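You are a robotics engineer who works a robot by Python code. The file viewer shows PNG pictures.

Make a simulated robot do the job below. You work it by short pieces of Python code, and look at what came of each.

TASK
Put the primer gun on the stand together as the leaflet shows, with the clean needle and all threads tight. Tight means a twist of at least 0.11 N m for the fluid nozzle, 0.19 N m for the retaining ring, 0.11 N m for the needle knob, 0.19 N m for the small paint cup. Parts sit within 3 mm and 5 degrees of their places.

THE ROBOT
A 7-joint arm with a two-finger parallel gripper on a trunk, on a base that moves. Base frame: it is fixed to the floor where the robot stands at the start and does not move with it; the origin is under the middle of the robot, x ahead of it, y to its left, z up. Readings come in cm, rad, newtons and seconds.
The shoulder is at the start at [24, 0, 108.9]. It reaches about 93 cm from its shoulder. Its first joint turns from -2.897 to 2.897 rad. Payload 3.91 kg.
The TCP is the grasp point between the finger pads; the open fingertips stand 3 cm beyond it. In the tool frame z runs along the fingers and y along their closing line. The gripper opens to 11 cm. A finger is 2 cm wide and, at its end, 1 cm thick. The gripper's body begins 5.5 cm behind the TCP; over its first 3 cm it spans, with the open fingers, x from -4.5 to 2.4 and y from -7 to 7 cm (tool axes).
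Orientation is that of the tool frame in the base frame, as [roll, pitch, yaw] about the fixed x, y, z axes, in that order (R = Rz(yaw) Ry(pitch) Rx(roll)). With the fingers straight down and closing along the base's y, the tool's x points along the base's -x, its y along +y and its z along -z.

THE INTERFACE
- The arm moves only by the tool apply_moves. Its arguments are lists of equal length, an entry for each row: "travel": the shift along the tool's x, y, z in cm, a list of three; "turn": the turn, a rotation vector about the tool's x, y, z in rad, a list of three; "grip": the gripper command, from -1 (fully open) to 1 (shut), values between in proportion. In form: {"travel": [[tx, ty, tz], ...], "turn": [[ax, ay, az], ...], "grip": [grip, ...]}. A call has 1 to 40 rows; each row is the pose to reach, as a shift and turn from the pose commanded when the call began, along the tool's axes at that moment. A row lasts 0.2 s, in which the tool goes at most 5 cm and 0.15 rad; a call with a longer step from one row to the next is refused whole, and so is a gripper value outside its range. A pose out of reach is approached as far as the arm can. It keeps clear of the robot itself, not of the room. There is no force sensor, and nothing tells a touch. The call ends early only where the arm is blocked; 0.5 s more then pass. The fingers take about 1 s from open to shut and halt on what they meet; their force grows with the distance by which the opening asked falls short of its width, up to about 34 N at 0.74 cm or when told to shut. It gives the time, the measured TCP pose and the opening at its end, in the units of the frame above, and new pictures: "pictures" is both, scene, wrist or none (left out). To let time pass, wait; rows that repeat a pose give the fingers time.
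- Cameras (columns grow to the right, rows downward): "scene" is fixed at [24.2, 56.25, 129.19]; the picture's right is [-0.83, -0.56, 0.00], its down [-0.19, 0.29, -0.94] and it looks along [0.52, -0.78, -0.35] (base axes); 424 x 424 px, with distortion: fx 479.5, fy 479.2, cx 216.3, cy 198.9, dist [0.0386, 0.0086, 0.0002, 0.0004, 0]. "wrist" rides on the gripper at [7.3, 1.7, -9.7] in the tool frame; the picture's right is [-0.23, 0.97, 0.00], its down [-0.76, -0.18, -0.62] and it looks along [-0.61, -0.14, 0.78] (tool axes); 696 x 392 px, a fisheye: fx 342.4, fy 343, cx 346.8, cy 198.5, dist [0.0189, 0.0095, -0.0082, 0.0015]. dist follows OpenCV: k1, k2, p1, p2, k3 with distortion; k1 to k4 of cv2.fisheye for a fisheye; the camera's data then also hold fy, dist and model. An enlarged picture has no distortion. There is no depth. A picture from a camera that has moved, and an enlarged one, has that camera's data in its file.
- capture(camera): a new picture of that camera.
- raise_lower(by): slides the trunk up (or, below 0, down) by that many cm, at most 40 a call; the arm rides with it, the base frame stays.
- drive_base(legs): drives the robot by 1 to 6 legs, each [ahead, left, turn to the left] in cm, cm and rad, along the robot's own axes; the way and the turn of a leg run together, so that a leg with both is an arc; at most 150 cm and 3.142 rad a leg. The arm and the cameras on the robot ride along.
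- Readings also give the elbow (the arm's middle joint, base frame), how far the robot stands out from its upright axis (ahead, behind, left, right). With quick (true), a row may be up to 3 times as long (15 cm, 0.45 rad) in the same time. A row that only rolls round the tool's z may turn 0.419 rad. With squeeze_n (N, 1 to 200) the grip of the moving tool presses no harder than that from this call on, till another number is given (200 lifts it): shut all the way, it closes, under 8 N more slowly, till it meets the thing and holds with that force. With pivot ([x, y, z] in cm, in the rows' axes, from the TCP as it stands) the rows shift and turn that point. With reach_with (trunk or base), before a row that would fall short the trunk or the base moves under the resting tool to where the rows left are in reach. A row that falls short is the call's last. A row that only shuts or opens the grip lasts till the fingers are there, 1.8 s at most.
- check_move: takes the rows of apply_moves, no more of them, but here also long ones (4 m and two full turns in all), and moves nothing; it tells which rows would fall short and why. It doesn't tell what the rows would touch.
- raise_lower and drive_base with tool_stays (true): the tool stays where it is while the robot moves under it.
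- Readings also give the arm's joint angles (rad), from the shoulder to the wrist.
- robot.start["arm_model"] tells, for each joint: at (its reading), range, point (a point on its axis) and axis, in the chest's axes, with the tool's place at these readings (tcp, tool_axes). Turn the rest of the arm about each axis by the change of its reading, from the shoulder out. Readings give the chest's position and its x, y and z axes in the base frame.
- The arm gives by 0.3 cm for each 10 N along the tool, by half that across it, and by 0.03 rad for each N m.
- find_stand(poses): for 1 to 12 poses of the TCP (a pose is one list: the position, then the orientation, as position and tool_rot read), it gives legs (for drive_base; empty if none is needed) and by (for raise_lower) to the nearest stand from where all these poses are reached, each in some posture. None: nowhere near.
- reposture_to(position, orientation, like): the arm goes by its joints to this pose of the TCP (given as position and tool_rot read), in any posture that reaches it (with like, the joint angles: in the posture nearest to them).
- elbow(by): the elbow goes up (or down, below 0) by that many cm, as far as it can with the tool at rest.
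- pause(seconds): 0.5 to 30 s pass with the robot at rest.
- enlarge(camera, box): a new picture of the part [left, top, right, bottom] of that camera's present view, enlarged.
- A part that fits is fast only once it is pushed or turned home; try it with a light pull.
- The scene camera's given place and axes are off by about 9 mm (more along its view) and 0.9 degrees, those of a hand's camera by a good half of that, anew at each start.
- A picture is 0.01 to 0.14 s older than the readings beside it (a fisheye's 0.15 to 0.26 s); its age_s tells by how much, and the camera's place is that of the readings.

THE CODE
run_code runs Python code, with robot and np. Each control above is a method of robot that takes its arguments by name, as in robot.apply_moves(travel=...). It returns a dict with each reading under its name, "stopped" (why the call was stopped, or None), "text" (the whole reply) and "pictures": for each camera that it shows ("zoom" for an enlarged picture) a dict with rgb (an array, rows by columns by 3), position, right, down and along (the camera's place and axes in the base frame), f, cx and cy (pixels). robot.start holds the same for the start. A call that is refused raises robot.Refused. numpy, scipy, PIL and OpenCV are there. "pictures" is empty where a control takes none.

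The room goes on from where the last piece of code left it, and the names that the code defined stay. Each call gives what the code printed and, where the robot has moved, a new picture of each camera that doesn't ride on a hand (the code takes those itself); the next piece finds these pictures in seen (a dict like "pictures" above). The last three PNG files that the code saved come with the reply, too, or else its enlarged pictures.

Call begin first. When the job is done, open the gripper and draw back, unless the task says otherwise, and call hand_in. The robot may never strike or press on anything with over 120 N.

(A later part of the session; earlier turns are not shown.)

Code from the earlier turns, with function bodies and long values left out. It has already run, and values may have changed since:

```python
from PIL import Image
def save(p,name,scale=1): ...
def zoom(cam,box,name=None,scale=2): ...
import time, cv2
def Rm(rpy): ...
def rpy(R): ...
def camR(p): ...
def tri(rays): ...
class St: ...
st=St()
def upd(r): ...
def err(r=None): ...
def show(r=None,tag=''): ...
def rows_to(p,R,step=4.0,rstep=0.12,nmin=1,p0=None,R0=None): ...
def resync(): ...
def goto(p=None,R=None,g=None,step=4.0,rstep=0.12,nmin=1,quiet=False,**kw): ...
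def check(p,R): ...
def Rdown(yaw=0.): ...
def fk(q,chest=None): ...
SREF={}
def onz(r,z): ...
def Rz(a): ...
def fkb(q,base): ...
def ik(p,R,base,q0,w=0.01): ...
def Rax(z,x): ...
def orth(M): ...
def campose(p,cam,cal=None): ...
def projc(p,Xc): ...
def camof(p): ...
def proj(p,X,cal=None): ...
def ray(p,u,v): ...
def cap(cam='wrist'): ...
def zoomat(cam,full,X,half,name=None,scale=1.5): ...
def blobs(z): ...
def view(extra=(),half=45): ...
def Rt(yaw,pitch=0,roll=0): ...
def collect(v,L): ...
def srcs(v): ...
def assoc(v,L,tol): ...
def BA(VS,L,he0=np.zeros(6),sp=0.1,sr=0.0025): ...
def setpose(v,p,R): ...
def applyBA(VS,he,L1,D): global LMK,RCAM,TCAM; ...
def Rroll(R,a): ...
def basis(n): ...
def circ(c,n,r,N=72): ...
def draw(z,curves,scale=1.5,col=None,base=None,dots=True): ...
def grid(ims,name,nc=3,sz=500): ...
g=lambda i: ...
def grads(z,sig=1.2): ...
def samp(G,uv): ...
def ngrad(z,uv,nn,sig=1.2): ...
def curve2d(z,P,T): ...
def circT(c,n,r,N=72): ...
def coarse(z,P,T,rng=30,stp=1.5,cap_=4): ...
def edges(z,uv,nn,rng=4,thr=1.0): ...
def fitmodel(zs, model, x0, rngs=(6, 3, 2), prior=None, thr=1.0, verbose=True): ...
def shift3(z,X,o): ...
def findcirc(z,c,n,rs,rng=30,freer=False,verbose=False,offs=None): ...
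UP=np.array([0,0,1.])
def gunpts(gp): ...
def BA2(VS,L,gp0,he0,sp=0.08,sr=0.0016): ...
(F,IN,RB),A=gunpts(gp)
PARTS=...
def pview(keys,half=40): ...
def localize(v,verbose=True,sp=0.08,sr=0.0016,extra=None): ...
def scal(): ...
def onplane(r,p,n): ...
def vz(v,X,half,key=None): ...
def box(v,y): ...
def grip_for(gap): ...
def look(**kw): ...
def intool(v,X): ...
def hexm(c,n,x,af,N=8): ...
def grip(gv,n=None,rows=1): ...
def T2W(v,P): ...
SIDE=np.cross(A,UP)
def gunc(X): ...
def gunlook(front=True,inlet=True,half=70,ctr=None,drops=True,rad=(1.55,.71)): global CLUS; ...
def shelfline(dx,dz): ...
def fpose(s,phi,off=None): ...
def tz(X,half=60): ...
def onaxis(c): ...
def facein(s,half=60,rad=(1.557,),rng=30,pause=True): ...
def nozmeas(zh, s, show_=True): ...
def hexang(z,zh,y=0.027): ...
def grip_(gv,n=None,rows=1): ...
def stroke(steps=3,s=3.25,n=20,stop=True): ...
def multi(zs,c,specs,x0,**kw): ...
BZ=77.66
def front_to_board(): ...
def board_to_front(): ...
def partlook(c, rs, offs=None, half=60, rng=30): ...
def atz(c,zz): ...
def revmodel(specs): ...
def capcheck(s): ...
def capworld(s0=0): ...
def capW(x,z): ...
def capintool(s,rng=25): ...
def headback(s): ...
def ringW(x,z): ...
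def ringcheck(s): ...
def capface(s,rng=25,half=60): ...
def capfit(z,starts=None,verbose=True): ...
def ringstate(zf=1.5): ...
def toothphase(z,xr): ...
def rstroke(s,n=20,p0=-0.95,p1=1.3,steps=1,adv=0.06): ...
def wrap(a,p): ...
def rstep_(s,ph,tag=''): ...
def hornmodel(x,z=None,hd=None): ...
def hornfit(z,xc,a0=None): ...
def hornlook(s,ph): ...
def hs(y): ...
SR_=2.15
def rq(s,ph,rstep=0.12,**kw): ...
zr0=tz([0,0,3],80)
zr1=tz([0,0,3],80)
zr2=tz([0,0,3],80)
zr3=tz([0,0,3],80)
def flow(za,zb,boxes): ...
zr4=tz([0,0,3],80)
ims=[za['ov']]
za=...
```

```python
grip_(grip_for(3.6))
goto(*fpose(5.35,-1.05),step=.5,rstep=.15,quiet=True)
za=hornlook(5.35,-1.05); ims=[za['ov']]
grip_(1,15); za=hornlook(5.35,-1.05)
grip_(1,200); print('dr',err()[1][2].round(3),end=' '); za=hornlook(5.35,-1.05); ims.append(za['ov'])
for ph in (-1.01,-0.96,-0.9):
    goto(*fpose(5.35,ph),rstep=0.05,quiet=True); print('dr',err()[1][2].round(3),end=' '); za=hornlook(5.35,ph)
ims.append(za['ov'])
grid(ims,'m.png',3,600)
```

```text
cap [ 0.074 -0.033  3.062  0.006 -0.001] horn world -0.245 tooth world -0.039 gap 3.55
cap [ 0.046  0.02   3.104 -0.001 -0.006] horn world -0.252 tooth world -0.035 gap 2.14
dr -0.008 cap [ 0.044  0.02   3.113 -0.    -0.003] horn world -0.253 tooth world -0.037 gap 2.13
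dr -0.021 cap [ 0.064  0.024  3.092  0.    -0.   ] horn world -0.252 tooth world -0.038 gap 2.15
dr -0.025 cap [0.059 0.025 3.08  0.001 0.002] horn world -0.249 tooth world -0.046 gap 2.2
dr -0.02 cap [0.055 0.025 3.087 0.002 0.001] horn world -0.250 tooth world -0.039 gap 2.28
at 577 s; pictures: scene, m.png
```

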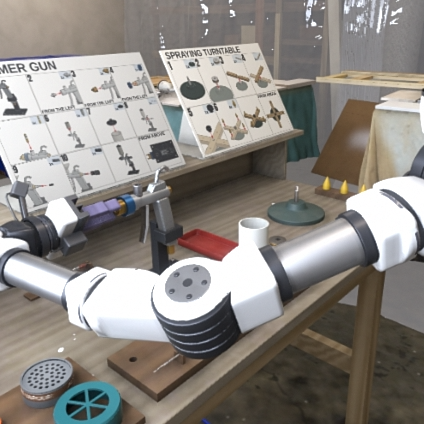

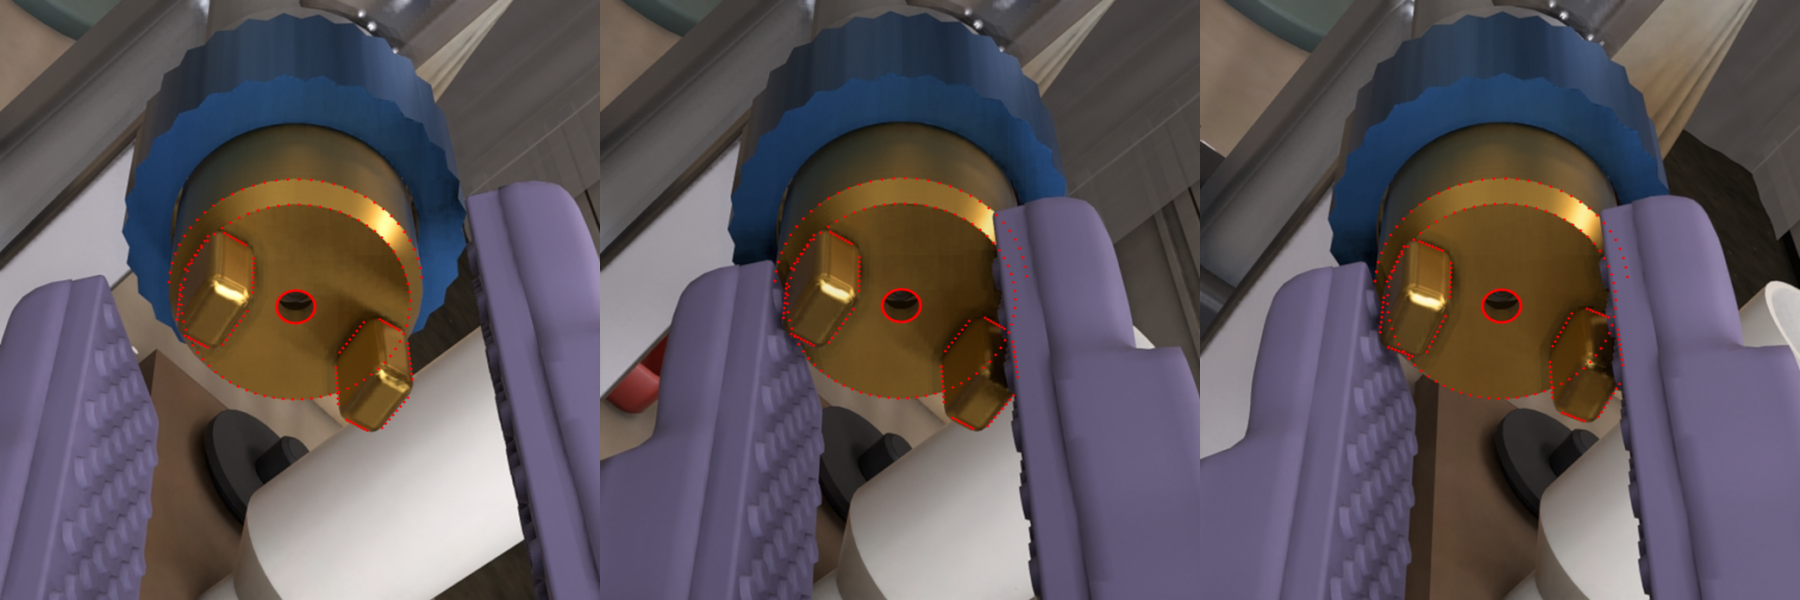

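```python
grip_(grip_for(4.9))
OFF=0.04*SIDE-0.04*UP
for ds in (0.25,-0.25):
    goto(*fpose(SR_+.1,1.3),step=.5,rstep=.15,quiet=True); grip_(1,200)
    goto(*fpose(SR_+.1+ds,1.3),nmin=2,quiet=True); L=[]
    for ph in (0.5,-0.3):
        goto(*fpose(SR_+.1+ds,ph),rstep=.15,quiet=True); L.append((st.last['finger_gap'],round(err()[1][2]*1000)))
    print(L)
    goto(*fpose(SR_+.1,-0.3),nmin=2,quiet=True); grip_(grip_for(4.9))
    goto(*fpose(5.0,-0.9),step=.5,rstep=.15,quiet=True); za=hornlook(5.0,-0.9)
    if abs(wrap(za['a']-0.9+0.25,np.pi))>0.1: break
Image.fromarray(za['ov']).save('m.png')
```

```text
[(3.78, 12), (3.75, 4)]
cap [0.104 0.014 2.658 0.004 0.   ] horn world -0.269 tooth world -0.044 gap 4.9
[(3.83, 11), (3.76, 2)]
cap [0.015 0.028 2.662 0.005 0.002] horn world -0.273 tooth world -0.058 gap 4.91
at 601 s; pictures: scene, m.png
```

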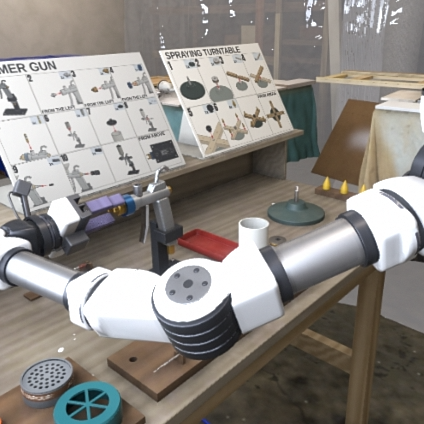

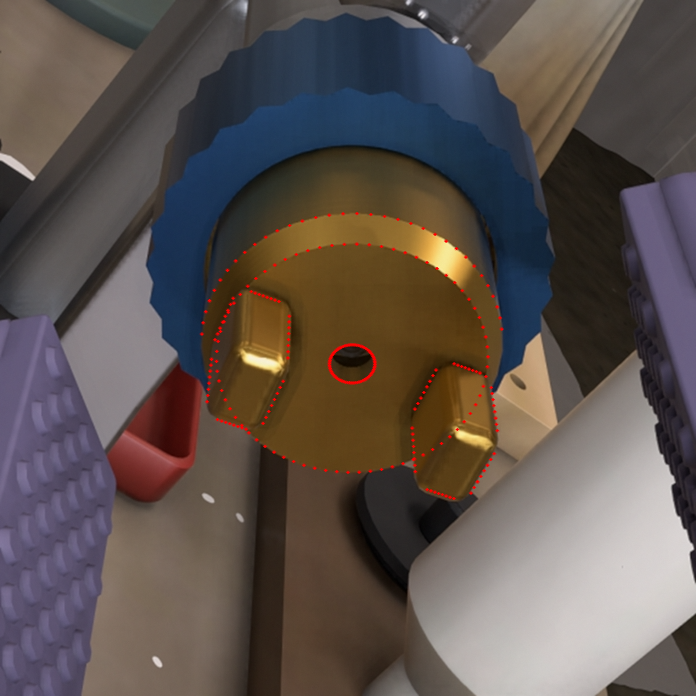

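```python
goto(*fpose(SR_,0.0),step=.5,rstep=.15,quiet=True); goto(*fpose(SR_,0.3),quiet=True); robot.pause(seconds=.5)
zr5=tz([0,0,3],80)
grip_(1,20)
for ph in (0.3,0.34,0.38,0.44): z=rq(SR_,ph)
grip_(grip_for(4.9))
goto(*fpose(SR_,0.0),quiet=True); goto(*fpose(SR_,0.3),quiet=True); robot.pause(seconds=.5)
zr6=tz([0,0,3],80)
grid([z_['rgb'][80:480,150:550] for z_ in (zr4,zr5,zr6)],'m.png',3,600)
```

```text
ph 0.300 dr -6 gap 3.75 q7 1.730 tooth world -0.048
ph 0.340 dr -18 gap 3.80 q7 1.756 tooth world -0.051
ph 0.380 dr -20 gap 3.82 q7 1.791 tooth world -0.052
ph 0.440 dr -9 gap 3.85 q7 1.857 tooth world -0.054
at 614 s; pictures: scene, m.png
```

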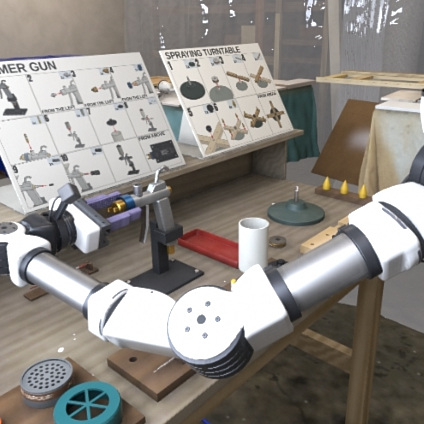

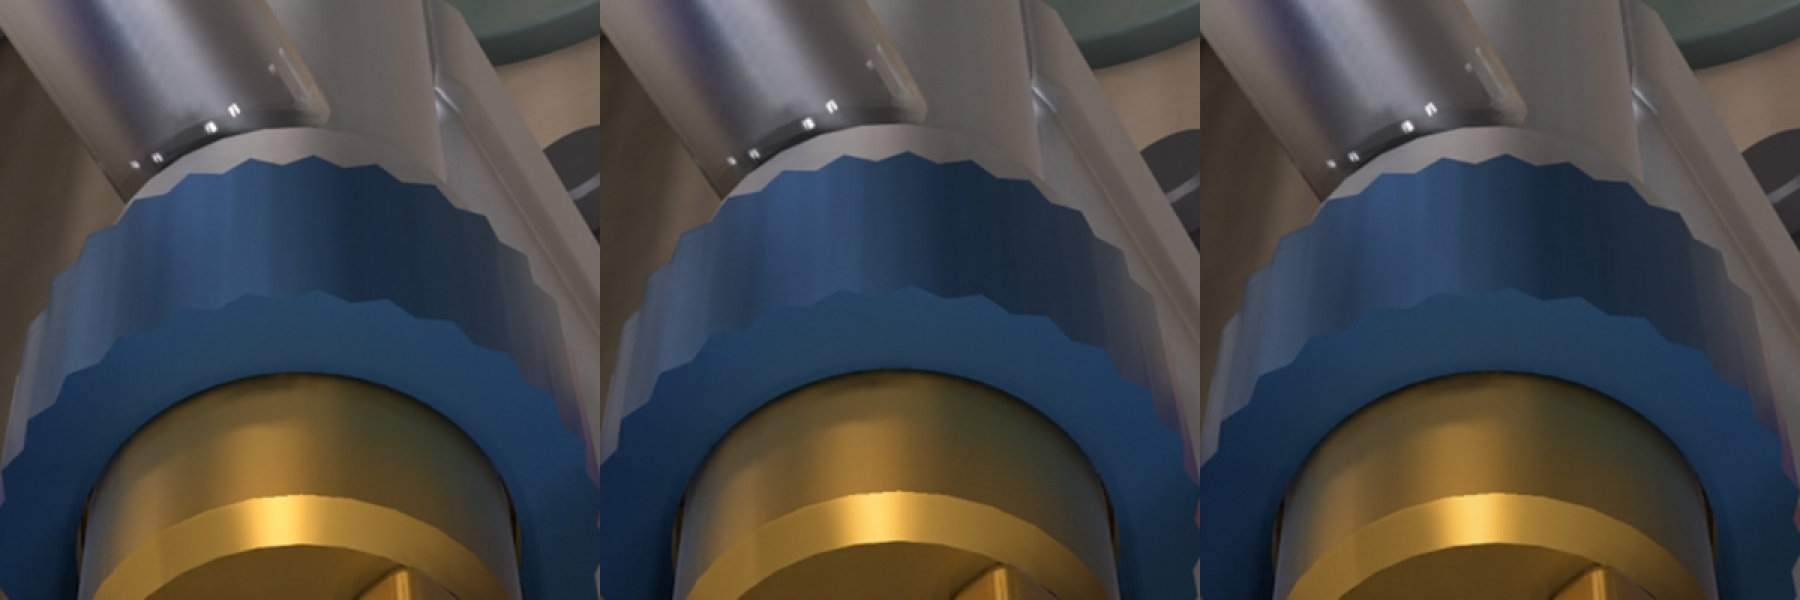

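```python
TW=-0.05
def toothworld(ph,guess):
    z=ringstate(SR_-.8); tp=toothphase(z,z['xr']); w=tp[0]+ph+err()[1][2]
    return guess+wrap(w-guess,2*np.pi/30),z
def loosen_cycle():
    global TW
    p0=0.3+TW
    goto(*fpose(SR_,p0),quiet=True); grip_(1,200); t0,_=toothworld(p0,TW); L=[]
    for d in (0.07,0.11,0.14,0.17):
        goto(*fpose(SR_,p0-d),rstep=.04,quiet=True); L.append((round(err()[1][2]*1000),st.last['finger_gap']))
    t1,z=toothworld(p0-0.17,TW-0.04); grip_(grip_for(4.5))
    print('tooth %.3f -> %.3f'%(t0,t1),L); TW=t1
    return L
for i in range(8):
    L=loosen_cycle()
    if max(l[0] for l in L)<14: break
```

```text
tooth -0.057 -> -0.065 [(21, 3.7), (30, 3.74), (25, 3.77), (19, 3.76)]
tooth -0.063 -> -0.073 [(22, 3.71), (24, 3.71), (26, 3.75), (19, 3.79)]
tooth -0.074 -> -0.086 [(21, 3.7), (25, 3.7), (18, 3.76), (19, 3.82)]
tooth -0.086 -> -0.094 [(23, 3.75), (20, 3.75), (26, 3.76), (21, 3.77)]
tooth -0.102 -> -0.110 [(16, 3.69), (28, 3.7), (21, 3.72), (19, 3.76)]
tooth -0.111 -> -0.120 [(22, 3.77), (19, 3.7), (22, 3.76), (23, 3.78)]
tooth -0.123 -> -0.131 [(22, 3.73), (28, 3.73), (19, 3.74), (22, 3.77)]
tooth -0.139 -> -0.143 [(23, 3.72), (21, 3.72), (25, 3.72), (23, 3.75)]
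at 659 s; pictures: scene, 1180_zoom.png, 1185_zoom.png, 1191_zoom.png
```

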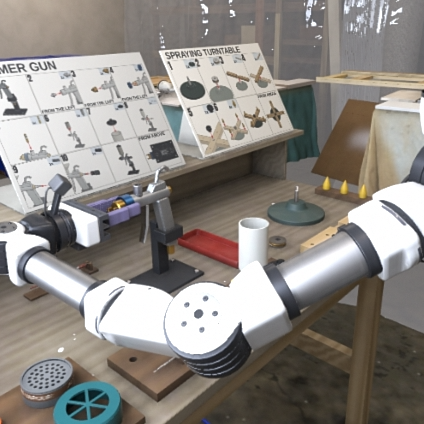

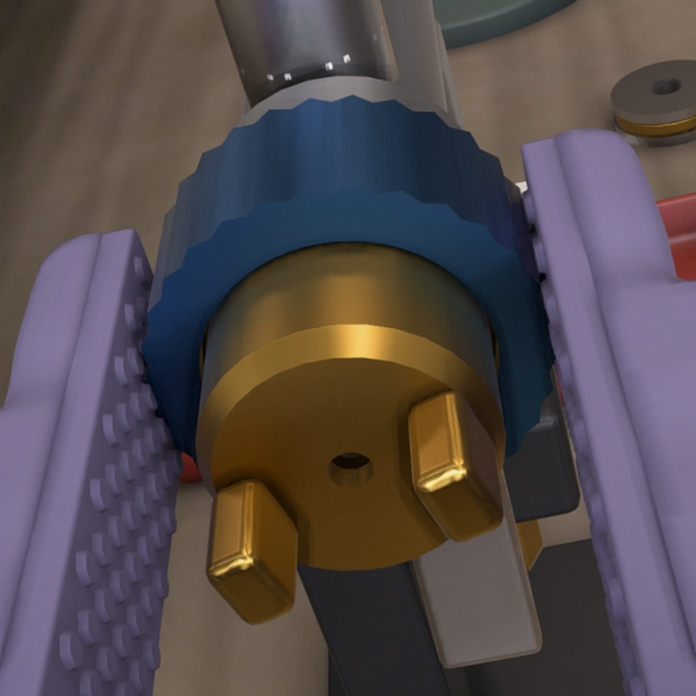

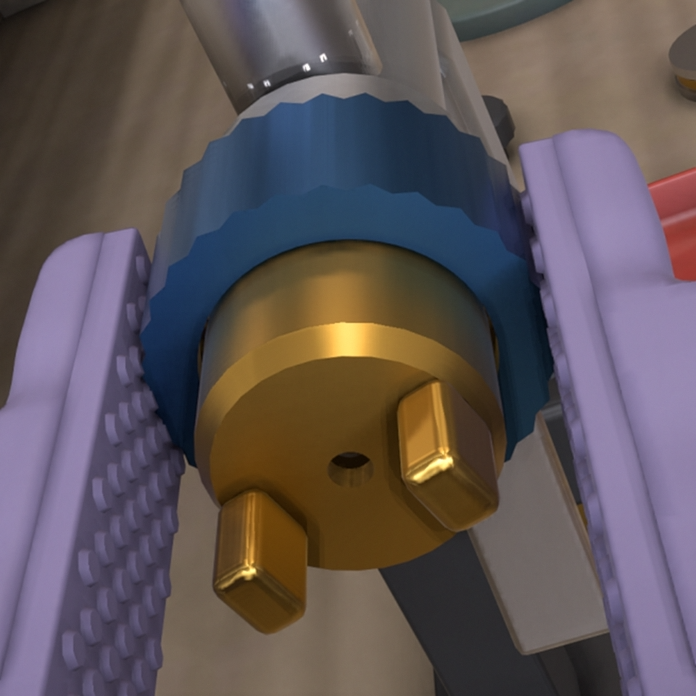

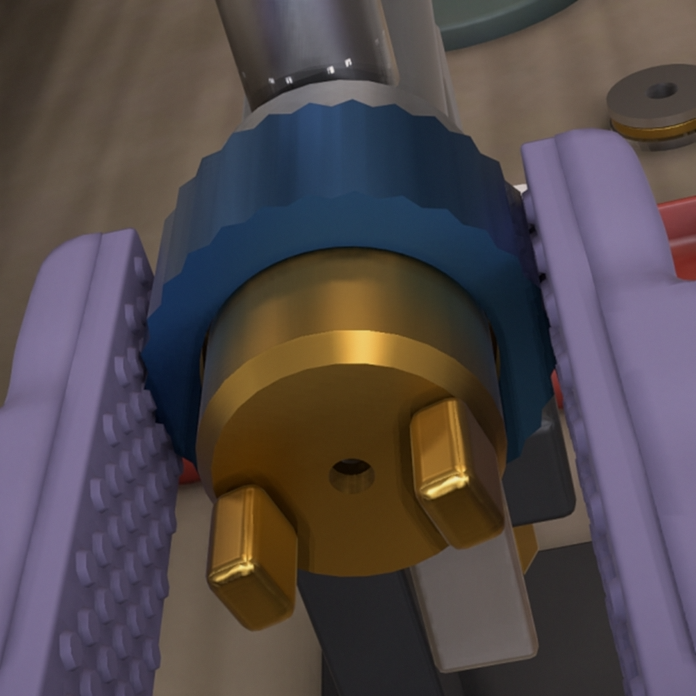

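```python
def loosen_cycle(meas=True):
    global TW
    p0=0.3+TW
    goto(*fpose(SR_,p0),quiet=True); grip_(1,200); L=[]
    for d in (0.06,0.09,0.115,0.14,0.165):
        goto(*fpose(SR_,p0-d),rstep=.04,quiet=True); L.append(round(err()[1][2]*1000))
    t1,z=toothworld(p0-0.165,TW-0.04); 
    x,im=capfit(z,[[0,0,0,0,0]],verbose=False); a,P=hornfit(z,x)
    print('tooth %.3f horn %.3f'%(t1,wrap(a+p0-.165+err()[1][2],np.pi)),L,st.last['finger_gap']); TW=t1
    grip_(grip_for(4.5)); save(z,'m.png')
    return L
for i in range(10):
    L=loosen_cycle()
    if max(L)<14: break
```

```text
tooth -0.156 horn -0.246 [20, 27, 29, 22, 21] 3.77
tooth -0.176 horn -0.258 [18, 28, 26, 22, 16] 3.75
tooth -0.185 horn -0.237 [22, 26, 27, 22, 25] 3.76
tooth -0.203 horn -0.256 [17, 27, 31, 23, 23] 3.73
tooth -0.217 horn -0.252 [16, 27, 25, 19, 22] 3.75
tooth -0.228 horn -0.251 [19, 25, 25, 23, 20] 3.73
tooth -0.241 horn -0.240 [23, 28, 21, 27, 23] 3.76
tooth -0.251 horn -0.245 [20, 21, 25, 27, 24] 3.74
tooth -0.249 horn -0.228 [21, 27, 28, 17, 16] 3.76
tooth -0.248 horn -0.257 [19, 23, 24, 18, 20] 3.76
at 715 s; pictures: scene, m.png
```

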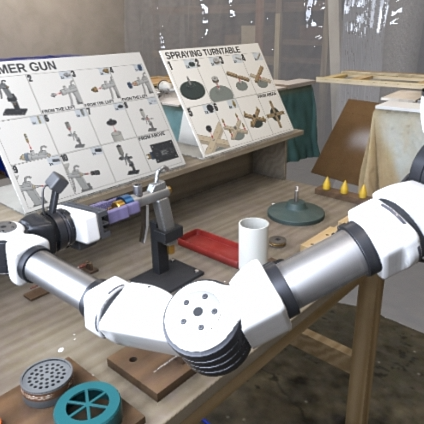

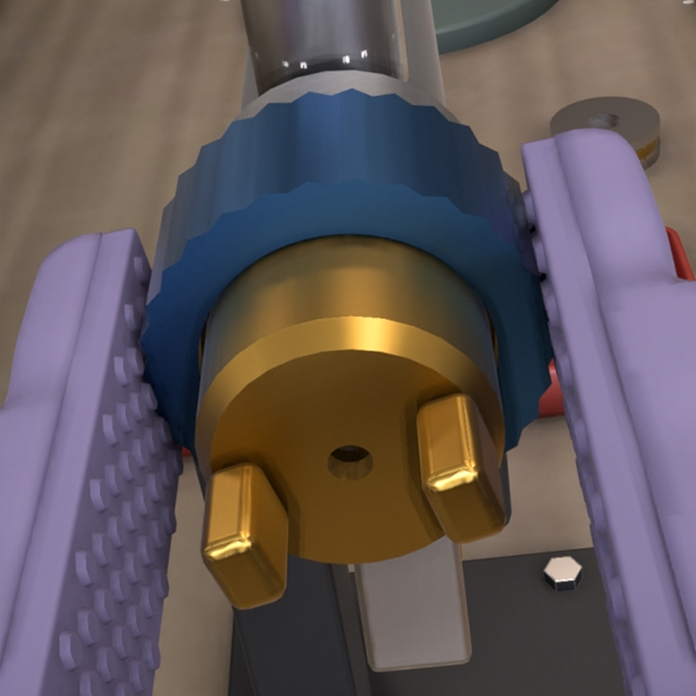

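```python
goto(*fpose(5.35,-1.05),step=.5,rstep=.15,quiet=True); grip_(grip_for(3.4))
za=hornlook(5.35,-1.05); ims=[za['ov']]
grip_(1,6); za=hornlook(5.35,-1.05)
for ph in (-1.01,):
    goto(*fpose(5.35,ph),rstep=0.05,quiet=True); print('dr',err()[1][2].round(3),end=' '); za=hornlook(5.35,ph)
if wrap(za['a']-1.01,np.pi)<-0.2:
    grip_(1,200); print('dr',err()[1][2].round(3),end=' '); za=hornlook(5.35,-1.01)
    for ph in (-0.97,-0.92):
        goto(*fpose(5.35,ph),rstep=0.05,quiet=True); print('dr',err()[1][2].round(3),end=' '); za=hornlook(5.35,ph)
ims.append(za['ov'])
grid(ims,'m.png',2,600)
```

```text
cap [0.016 0.088 3.031 0.004 0.003] horn world -0.257 tooth world -0.044 gap 3.35
cap [0.054 0.023 3.086 0.001 0.   ] horn world -0.242 tooth world -0.044 gap 2.18
dr -0.001 cap [0.061 0.027 3.067 0.006 0.003] horn world -0.245 tooth world -0.042 gap 2.22
dr -0.006 cap [0.052 0.024 3.084 0.003 0.002] horn world -0.248 tooth world -0.044 gap 2.16
dr -0.026 cap [0.049 0.024 3.082 0.002 0.001] horn world -0.247 tooth world -0.051 gap 2.19
dr -0.023 cap [0.085 0.025 3.069 0.003 0.   ] horn world -0.245 tooth world -0.048 gap 2.23
at 725 s; pictures: scene, m.png
```

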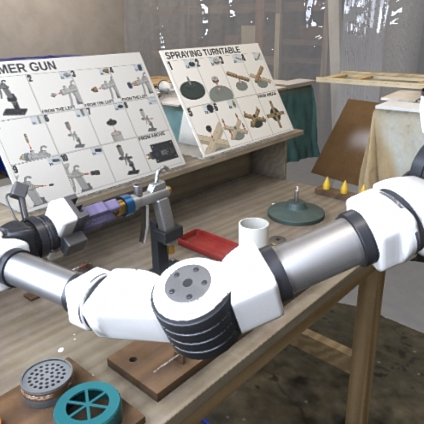

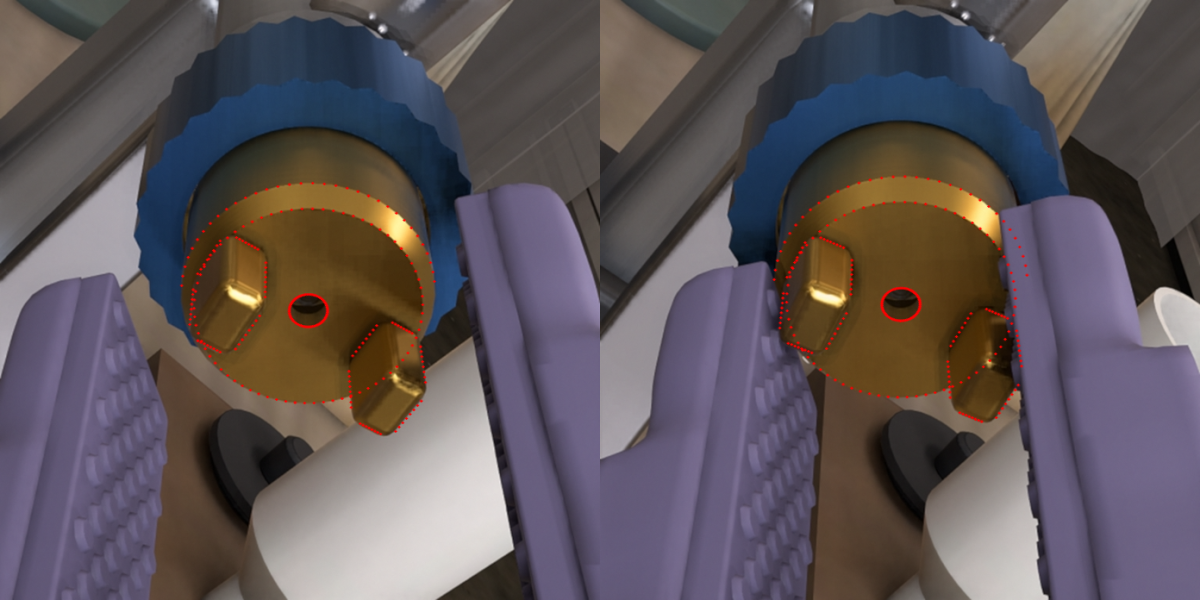

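```python
grip_(grip_for(4.5))
def refpic():
    goto(*fpose(SR_,0.0),step=.5,rstep=.15,quiet=True); goto(*fpose(SR_,0.3),quiet=True); robot.pause(seconds=.5)
    return tz([0,0,3],80)
zr7=refpic()
for i in range(6):
    L=loosen_cycle()
    if max(L)<14: break
zr8=refpic()
grid([z_['rgb'][80:480,150:550] for z_ in (zr6,zr7,zr8)],'m.png',3,600)
```

```text
tooth -0.253 horn -0.235 [23, 26, 32, 20, 20] 3.79
tooth -0.248 horn -0.241 [19, 21, 23, 22, 21] 3.77
tooth -0.245 horn -0.234 [22, 24, 26, 24, 21] 3.76
tooth -0.250 horn -0.232 [22, 22, 27, 21, 22] 3.77
tooth -0.246 horn -0.252 [20, 27, 28, 21, 26] 3.79
tooth -0.248 horn -0.253 [22, 21, 28, 17, 20] 3.76
at 766 s; pictures: scene, m.png
```

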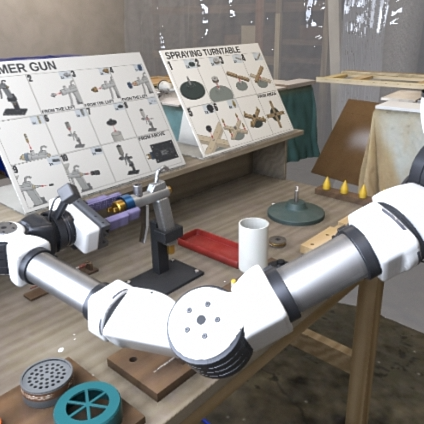

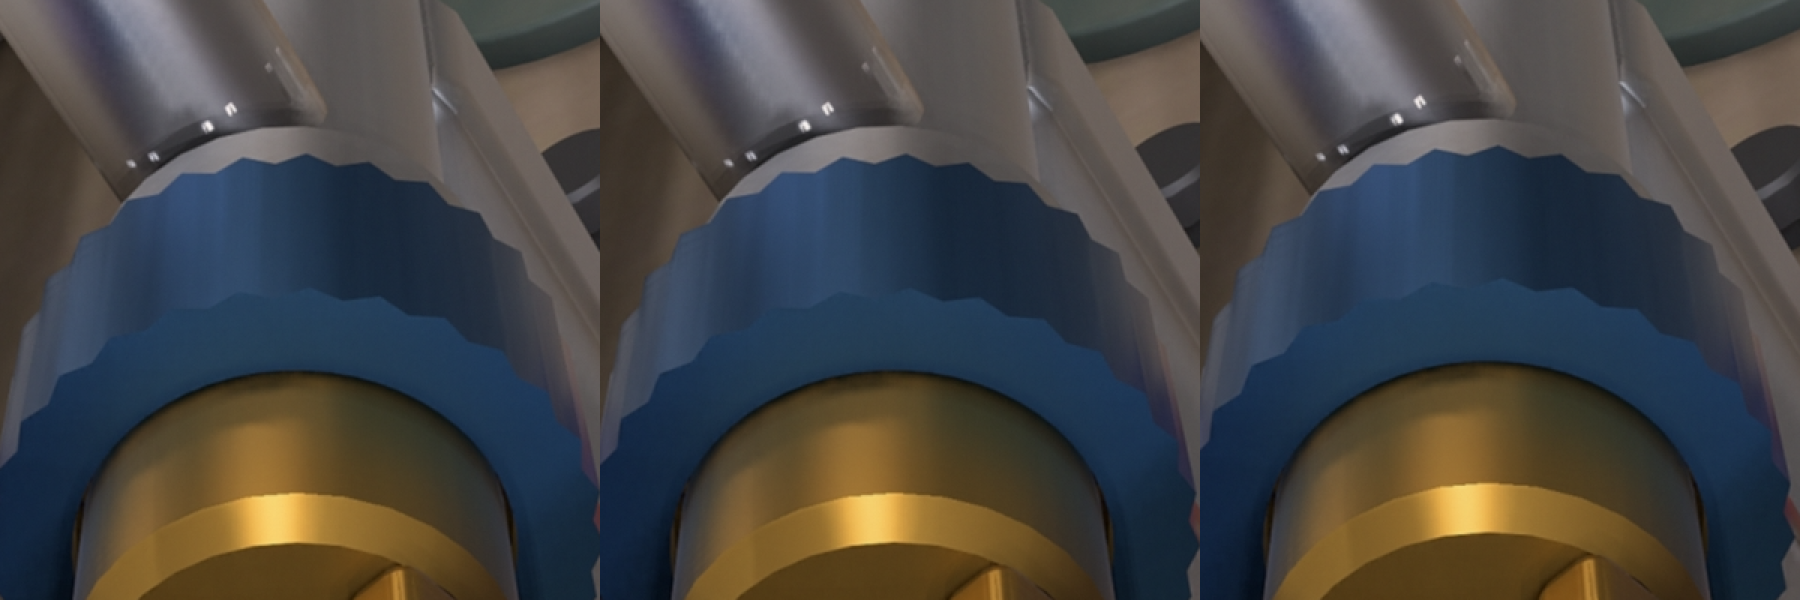

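```python
def tighten_cycle(n):
    global TW
    p0=0.3+TW
    goto(*fpose(SR_,p0),quiet=True); grip_(1,n); L=[]; T=[]
    g0=st.last['finger_gap']
    for d in (0.04,0.08,0.12,0.16):
        goto(*fpose(SR_,p0+d),rstep=.04,quiet=True); L.append((round(err()[1][2]*1000),st.last['finger_gap']))
        TW,z=toothworld(p0+d,TW+0.02); T.append(round(TW,3))
    print(n,g0,L,T); grip_(grip_for(4.5)); save(z,'m.png')
tighten_cycle(10); tighten_cycle(20)
```

```text
10 3.77 [(-14, 3.81), (-10, 3.83), (-9, 3.86), (-8, 3.86)] [np.float64(-0.261), np.float64(-0.262), np.float64(-0.258), np.float64(-0.259)]
20 3.73 [(-20, 3.75), (-14, 3.79), (-17, 3.84), (-11, 3.81)] [np.float64(-0.252), np.float64(-0.259), np.float64(-0.255), np.float64(-0.255)]
at 781 s; pictures: scene, m.png
```

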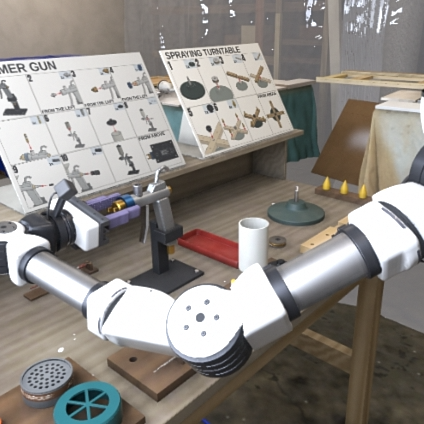

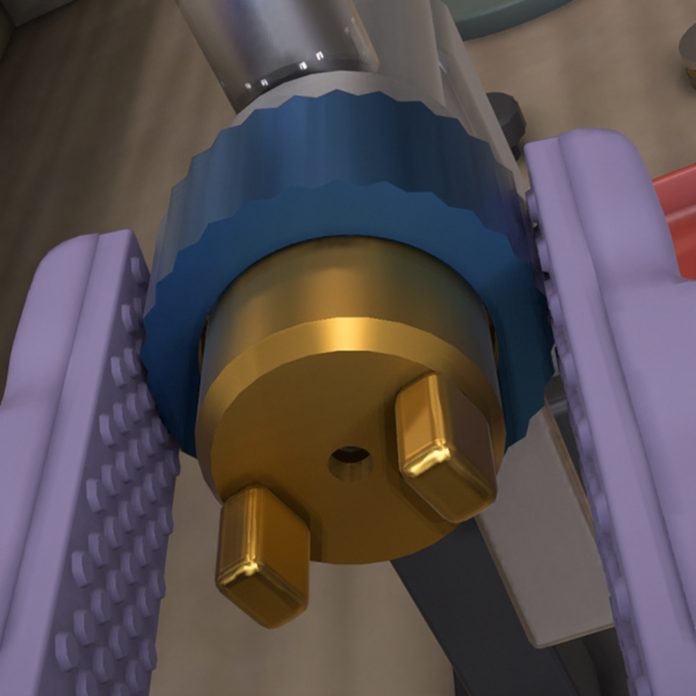

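```python
def fwd_cycle():
    global TW
    p0=0.3+TW
    goto(*fpose(SR_,p0),quiet=True); grip_(1,200); L=[]; g0=st.last['finger_gap']
    for d in (0.045,0.075,0.10,0.125,0.15):
        goto(*fpose(SR_,p0+d),rstep=.04,quiet=True); L.append(round(err()[1][2]*1000))
    t1,z=toothworld(p0+0.15,TW+0.02)
    print('tooth %.3f'%t1,L,g0,st.last['finger_gap']); TW=t1
    grip_(grip_for(4.5)); save(z,'m.png')
    return L
for i in range(8): fwd_cycle()
```

```text
tooth -0.255 [-30, -23, -23, -21, -27] 3.74 3.79
tooth -0.255 [-22, -31, -24, -28, -24] 3.75 3.81
tooth -0.257 [-31, -23, -19, -19, -22] 3.69 3.79
tooth -0.253 [-32, -25, -21, -24, -22] 3.73 3.79
tooth -0.253 [-31, -25, -22, -20, -19] 3.72 3.83
tooth -0.256 [-32, -27, -26, -22, -20] 3.7 3.81
tooth -0.252 [-29, -28, -22, -23, -16] 3.73 3.79
tooth -0.253 [-31, -27, -22, -21, -21] 3.73 3.79
at 829 s; pictures: scene, m.png
```

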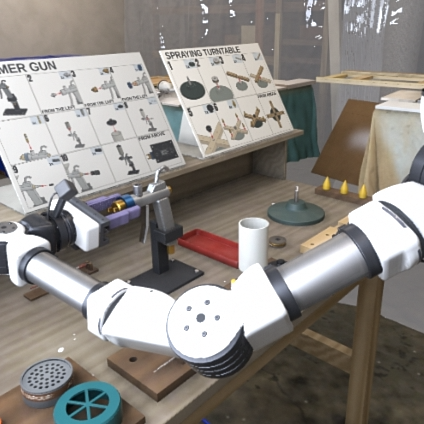

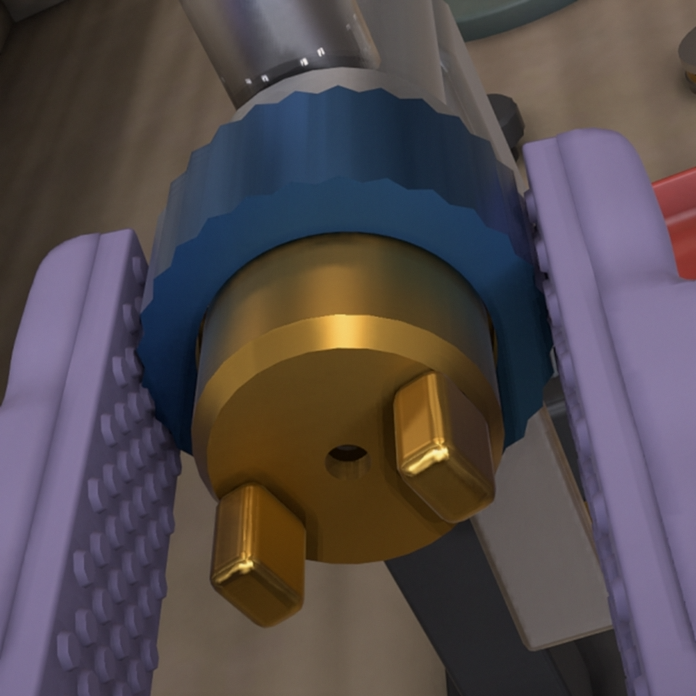

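```python
goto(*fpose(8,0),step=1.5,quiet=True)
front_to_board()
PARTS.update({'filt':[66.3,-10.5,79.5],'spring':[61.8,-6.5,78.7],'knob':[61.3,-11.5,80],'cup':[65,-16,88],'lid':[63,-23,78.5],'needle':[64,2,79]})
goto([66,-2,100],Rt(-0.11),g=-1)
goto([62,-6,101],Rt(-0.11))
v1=pview(['filt','spring','knob','lid'],40); localize(v1); vz(v1,PARTS['cup'],110,'cup')
save(v1['full'],'w.png',1.5)
grid([v1['x'][k]['rgb'] for k in ('filt','spring','knob','cup') if v1['x'][k] is not None],'m.png',2,696)
```

```text
t 837.4 pos [65.84, -2.02, 99.85] dp [-0.16 -0.02 -0.15] dr(tool) [-0.002  0.001 -0.   ] gap 10.97 q [-1.424, 1.695, 1.295, 2.246, 1.3, 1.707, 2.283] elb [42.75, 25.04, 114.82] 
 t 838.3 pos [61.98, -6.07, 100.8] dp [-0.02 -0.07 -0.2 ] dr(tool) [-0.005 -0.001 -0.004] gap 10.97 q [-1.395, 1.735, 1.243, 2.368, 1.222, 1.679, 2.119] elb [43.82, 24.71, 116.46] 
loc n 8 0 cost 70.3 p [ 62.021  -6.148 100.858] true-cmd [ 0.021 -0.148 -0.142] [ 2.3 -0.5  4.5] sd [0.026 0.03  0.016]
at 839 s; pictures: scene, w.png, m.png
```

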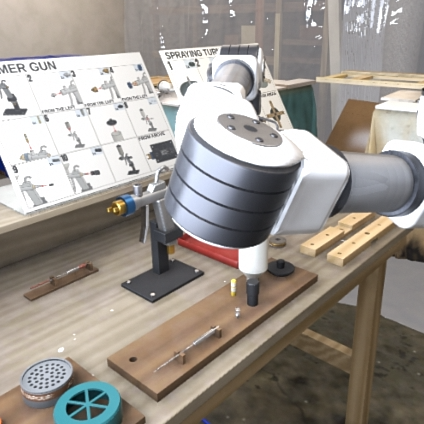

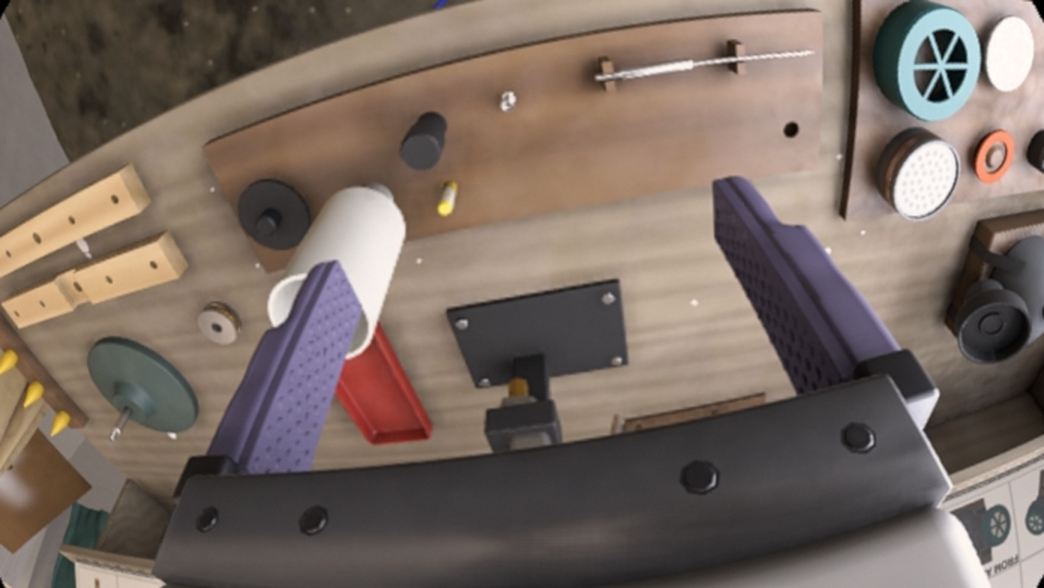

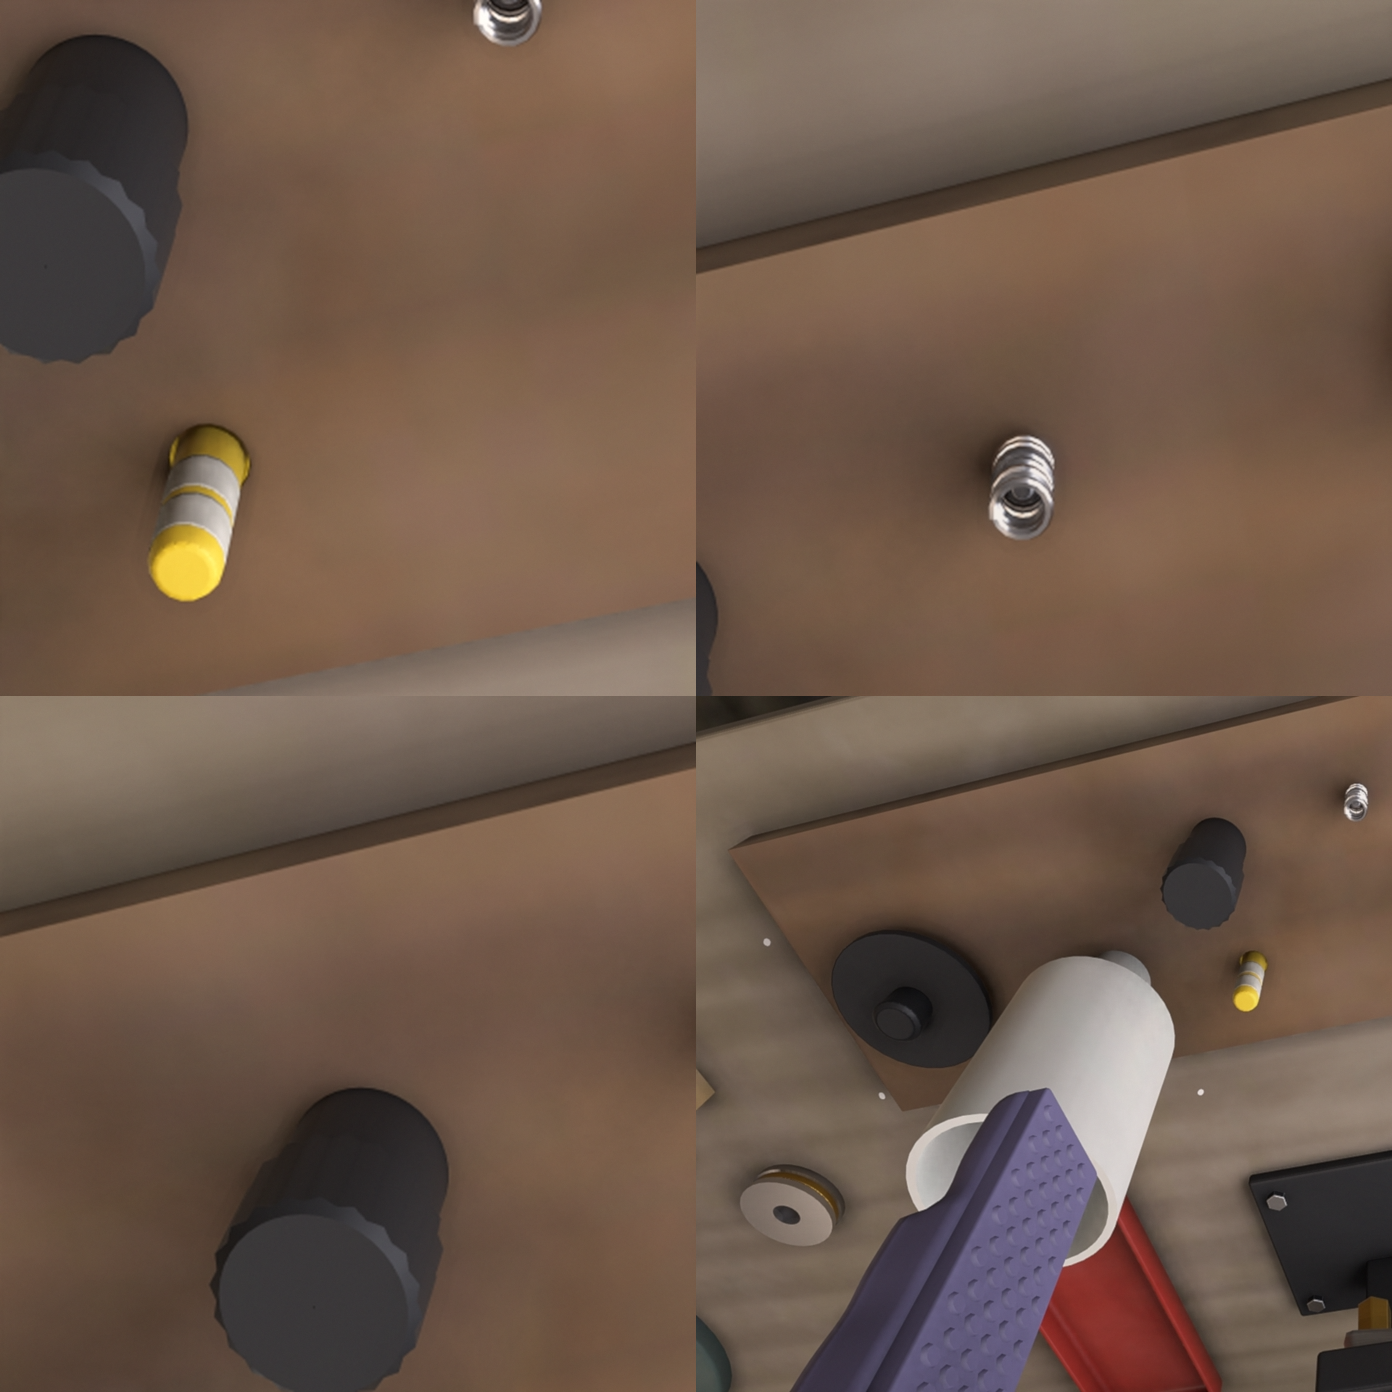

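```python
for o in collect(v1,LMK):
    if o[3]<1.5: print(o[0],o[4].round(2),round(o[3],2))
def relocalize(v):
    o=collect(v,LMK); v['obs']=[(a[0],a[1],a[2]) for a in o if a[3]<0.5 and a[0]!=10]; localize(v)
relocalize(v1)
goto([66,-14,102],Rt(1.46))
v2=pview(['filt','spring','knob','lid'],40); relocalize(v2); vz(v2,PARTS['cup'],110,'cup')
goto([60,-17,103],Rt(-0.11))
v3=pview(['filt','spring','knob','lid'],40); relocalize(v3); vz(v3,PARTS['cup'],110,'cup')
grid([v_['x'][k]['rgb'] if v_['x'][k] is not None else np.zeros((696,696,3),np.uint8) for v_ in (v2,v3) for k in ('filt','lid','cup') ],'m.png',3,600)
```

```text
0 [83.23 18.95 76.07] 0.02
1 [84.09 15.22 76.07] 0.37
4 [85.62  2.   76.07] 0.03
5 [ 68.68 -32.73  76.07] 0.01
8 [ 60.84 -32.17  76.07] 0.01
5 [ 68.69 -32.73  76.07] 0.0
0 [83.21 18.94 76.07] 0.01
9 [ 73.47 -18.81  76.07] 0.01
loc n 8 0 cost 70.3 p [ 62.021  -6.148 100.858] true-cmd [ 0.021 -0.148 -0.142] [ 2.3 -0.5  4.5] sd [0.026 0.03  0.016]
 t 842.0 pos [65.97, -14.08, 102.11] dp [-0.03 -0.08  0.11] dr(tool) [-0.006 -0.003  0.001] gap 10.97 q [-1.129, 1.887, 1.319, 2.218, 1.164, 1.576, 0.445] elb [51.22, 18.75, 120.97] 
loc n 8 0 cost 3.0 p [ 65.97  -14.066 102.047] true-cmd [-0.03  -0.066  0.047] [ 2.8  5.2 -3.9] sd [0.041 0.04  0.045]
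 t 845.7 pos [59.87, -17.02, 102.94] dp [-0.13 -0.02 -0.06] dr(tool) [-0.003  0.001  0.007] gap 10.97 q [-1.045, 1.758, 1.175, 2.367, 1.155, 1.705, 1.761] elb [54.15, 17.99, 117.28] 
loc n 12 0 cost 4.1 p [ 59.952 -17.021 102.988] true-cmd [-0.048 -0.021 -0.012] [ 1.  -1.2 -3.8] sd [0.027 0.031 0.024]
at 846 s; pictures: scene, m.png
```

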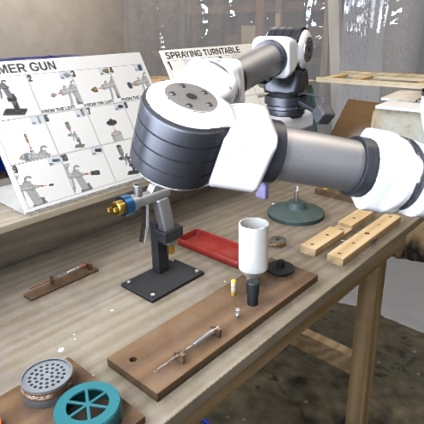

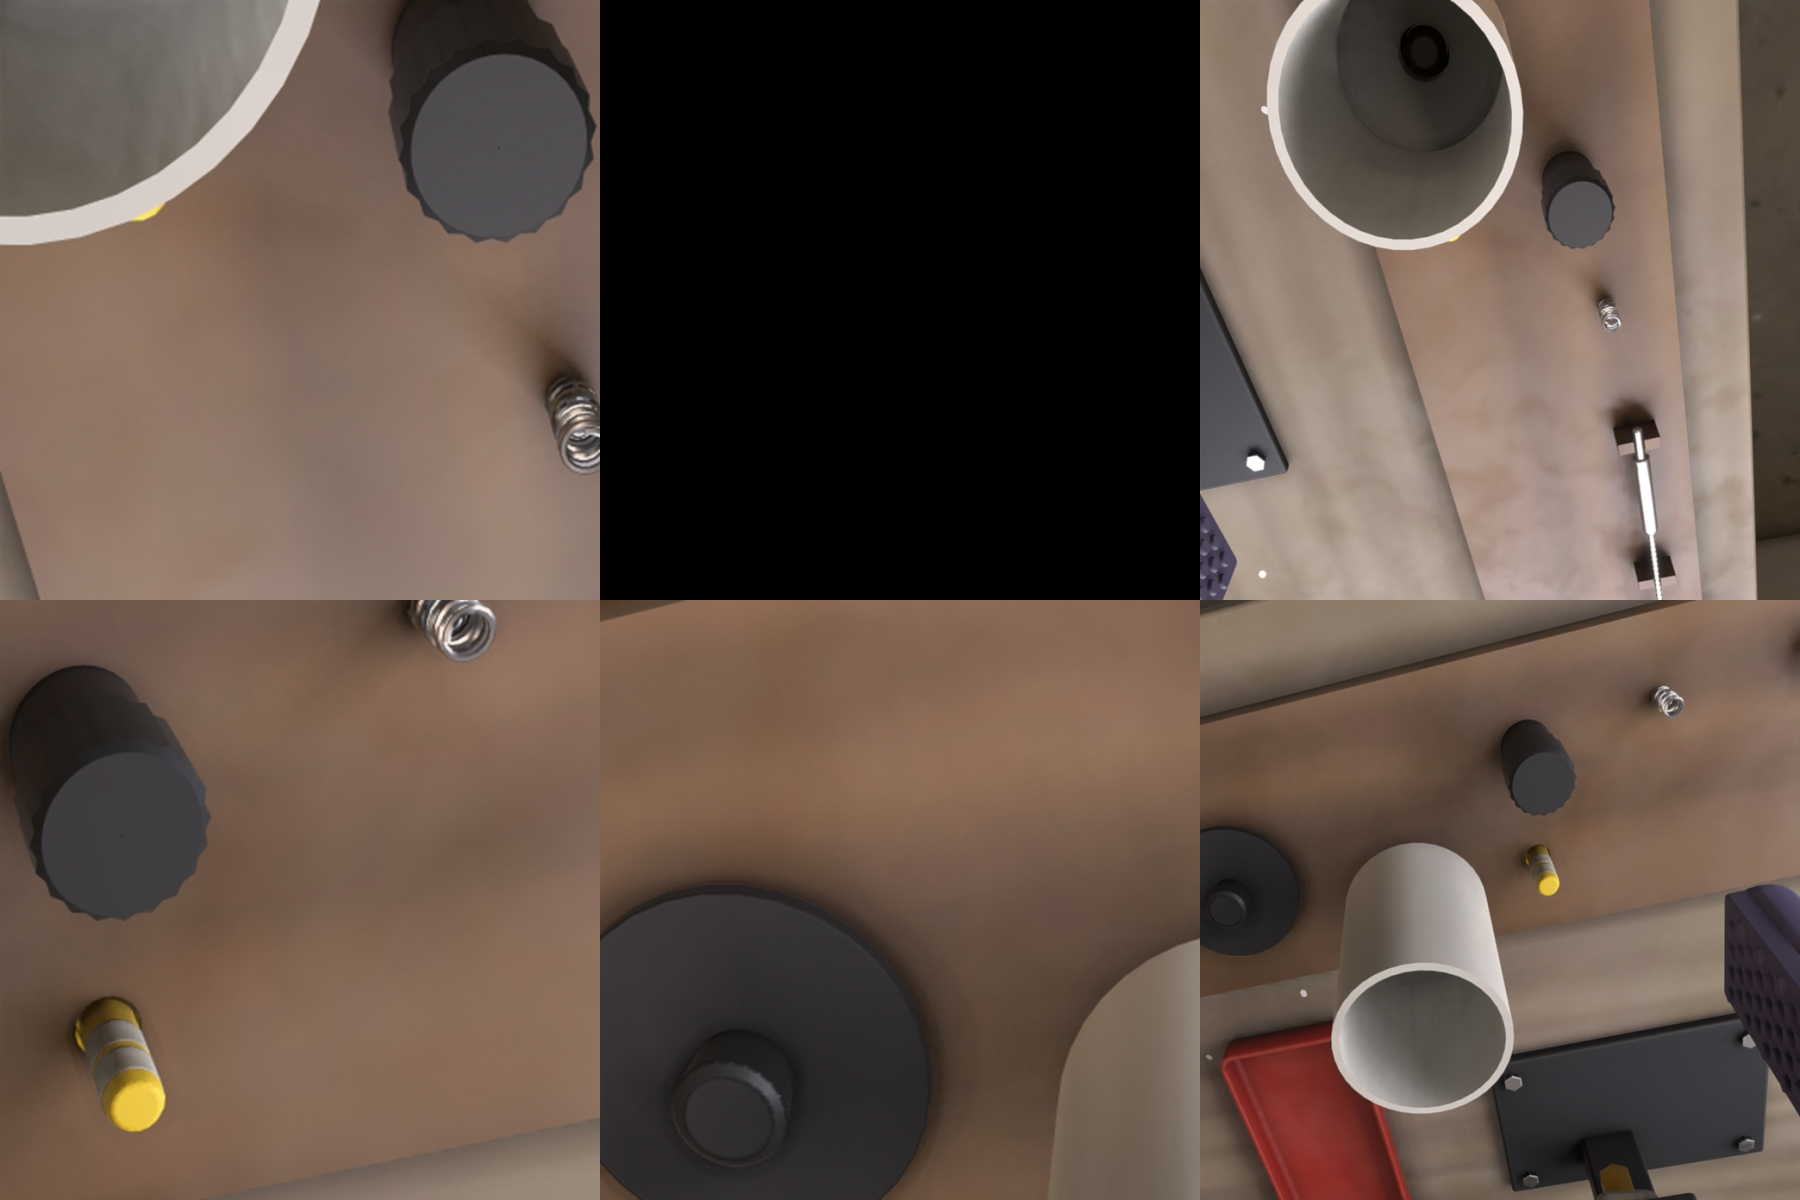

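```python
v1['obs']=[(a[0],a[1],a[2]) for a in collect(v1,LMK) if a[3]<0.2]; localize(v1)
k=696/600; b3=SREF['b3']; b2=SREF['b2']
Sf=cap('scene'); SF=zoomat('scene',Sf,[65,-12,81],36); SC=zoomat('scene',Sf,[66,-19,84],42)
FT=tri([ray(v1['x']['filt'],185,572),ray(v3['x']['filt'],134*k,508*k)]); print('filter top',FT)
KN=tri([ray(v1['x']['knob'],314,1307-696),ray(v2['x']['filt'],498*k,147*k),ray(v3['x']['filt'],122*k,236*k)]); print('knob top',KN)
SP=tri([ray(v1['x']['spring'],1021-696,511),ray(v3['x']['filt'],465*k,27*k),ray(v2['x']['filt'],584*k,443*k)]); print('spring top',SP)
CU=tri([ray(v2['x']['cup'],195*k,110*k),ray(v3['x']['cup'],222*k,437*k)]); print('cup top',CU)
LD=tri([ray(v1['x']['cup'],897-696,1021-696),ray(v3['x']['lid'],129*k,518*k)]); print('lid knob top',LD)
vz(v3,LD[0]-[0,0,1],50,'lid2')
def rev(c,prof):
    return [circ(np.r_[c[:2],zz],UP,r) for zz,r in prof]
grid([draw(SF,rev(FT[0],[(FT[0][2],.33),(FT[0][2]-.15,.45),(BZ,.45)])+rev(KN[0],[(KN[0][2],1.05),(KN[0][2]-2.1,1.2),(BZ,1.0)])+rev(SP[0],[(SP[0][2],.38),(BZ,.38)]),2),draw(SC,rev(CU[0],[(CU[0][2],2.8),(BZ+3.8,2.8),(BZ+1.8,1.2),(BZ,1.2)])+rev(LD[0],[(LD[0][2],.6),(LD[0][2]-1.4,2.8),(BZ,2.5)]),2)],'m.png',2,848)
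```

```text
loc n 7 0 cost 3.8 p [ 62.014  -6.14  100.861] true-cmd [ 0.014 -0.14  -0.139] [ 2.2 -0.5  4.7] sd [0.025 0.03  0.016]
filter top (array([ 67.825, -13.38 ,  80.724]), [0.0065352358025643235, 0.006535235802566126])
knob top (array([ 63.075, -12.681,  82.438]), [0.006583383713899448, 0.03155337502186432, 0.025291315104175573])
spring top (array([63.004, -7.253, 79.517]), [0.06249784417955329, 0.05871913547487124, 0.03877654796027594])
cup top (array([ 66.602, -18.837,  90.64 ]), [0.09860440141821339, 0.09860440141822943])
lid knob top (array([ 64.456, -26.621,  79.963]), [0.04222341301593173, 0.042223413015927753])
at 846 s; pictures: m.png
```

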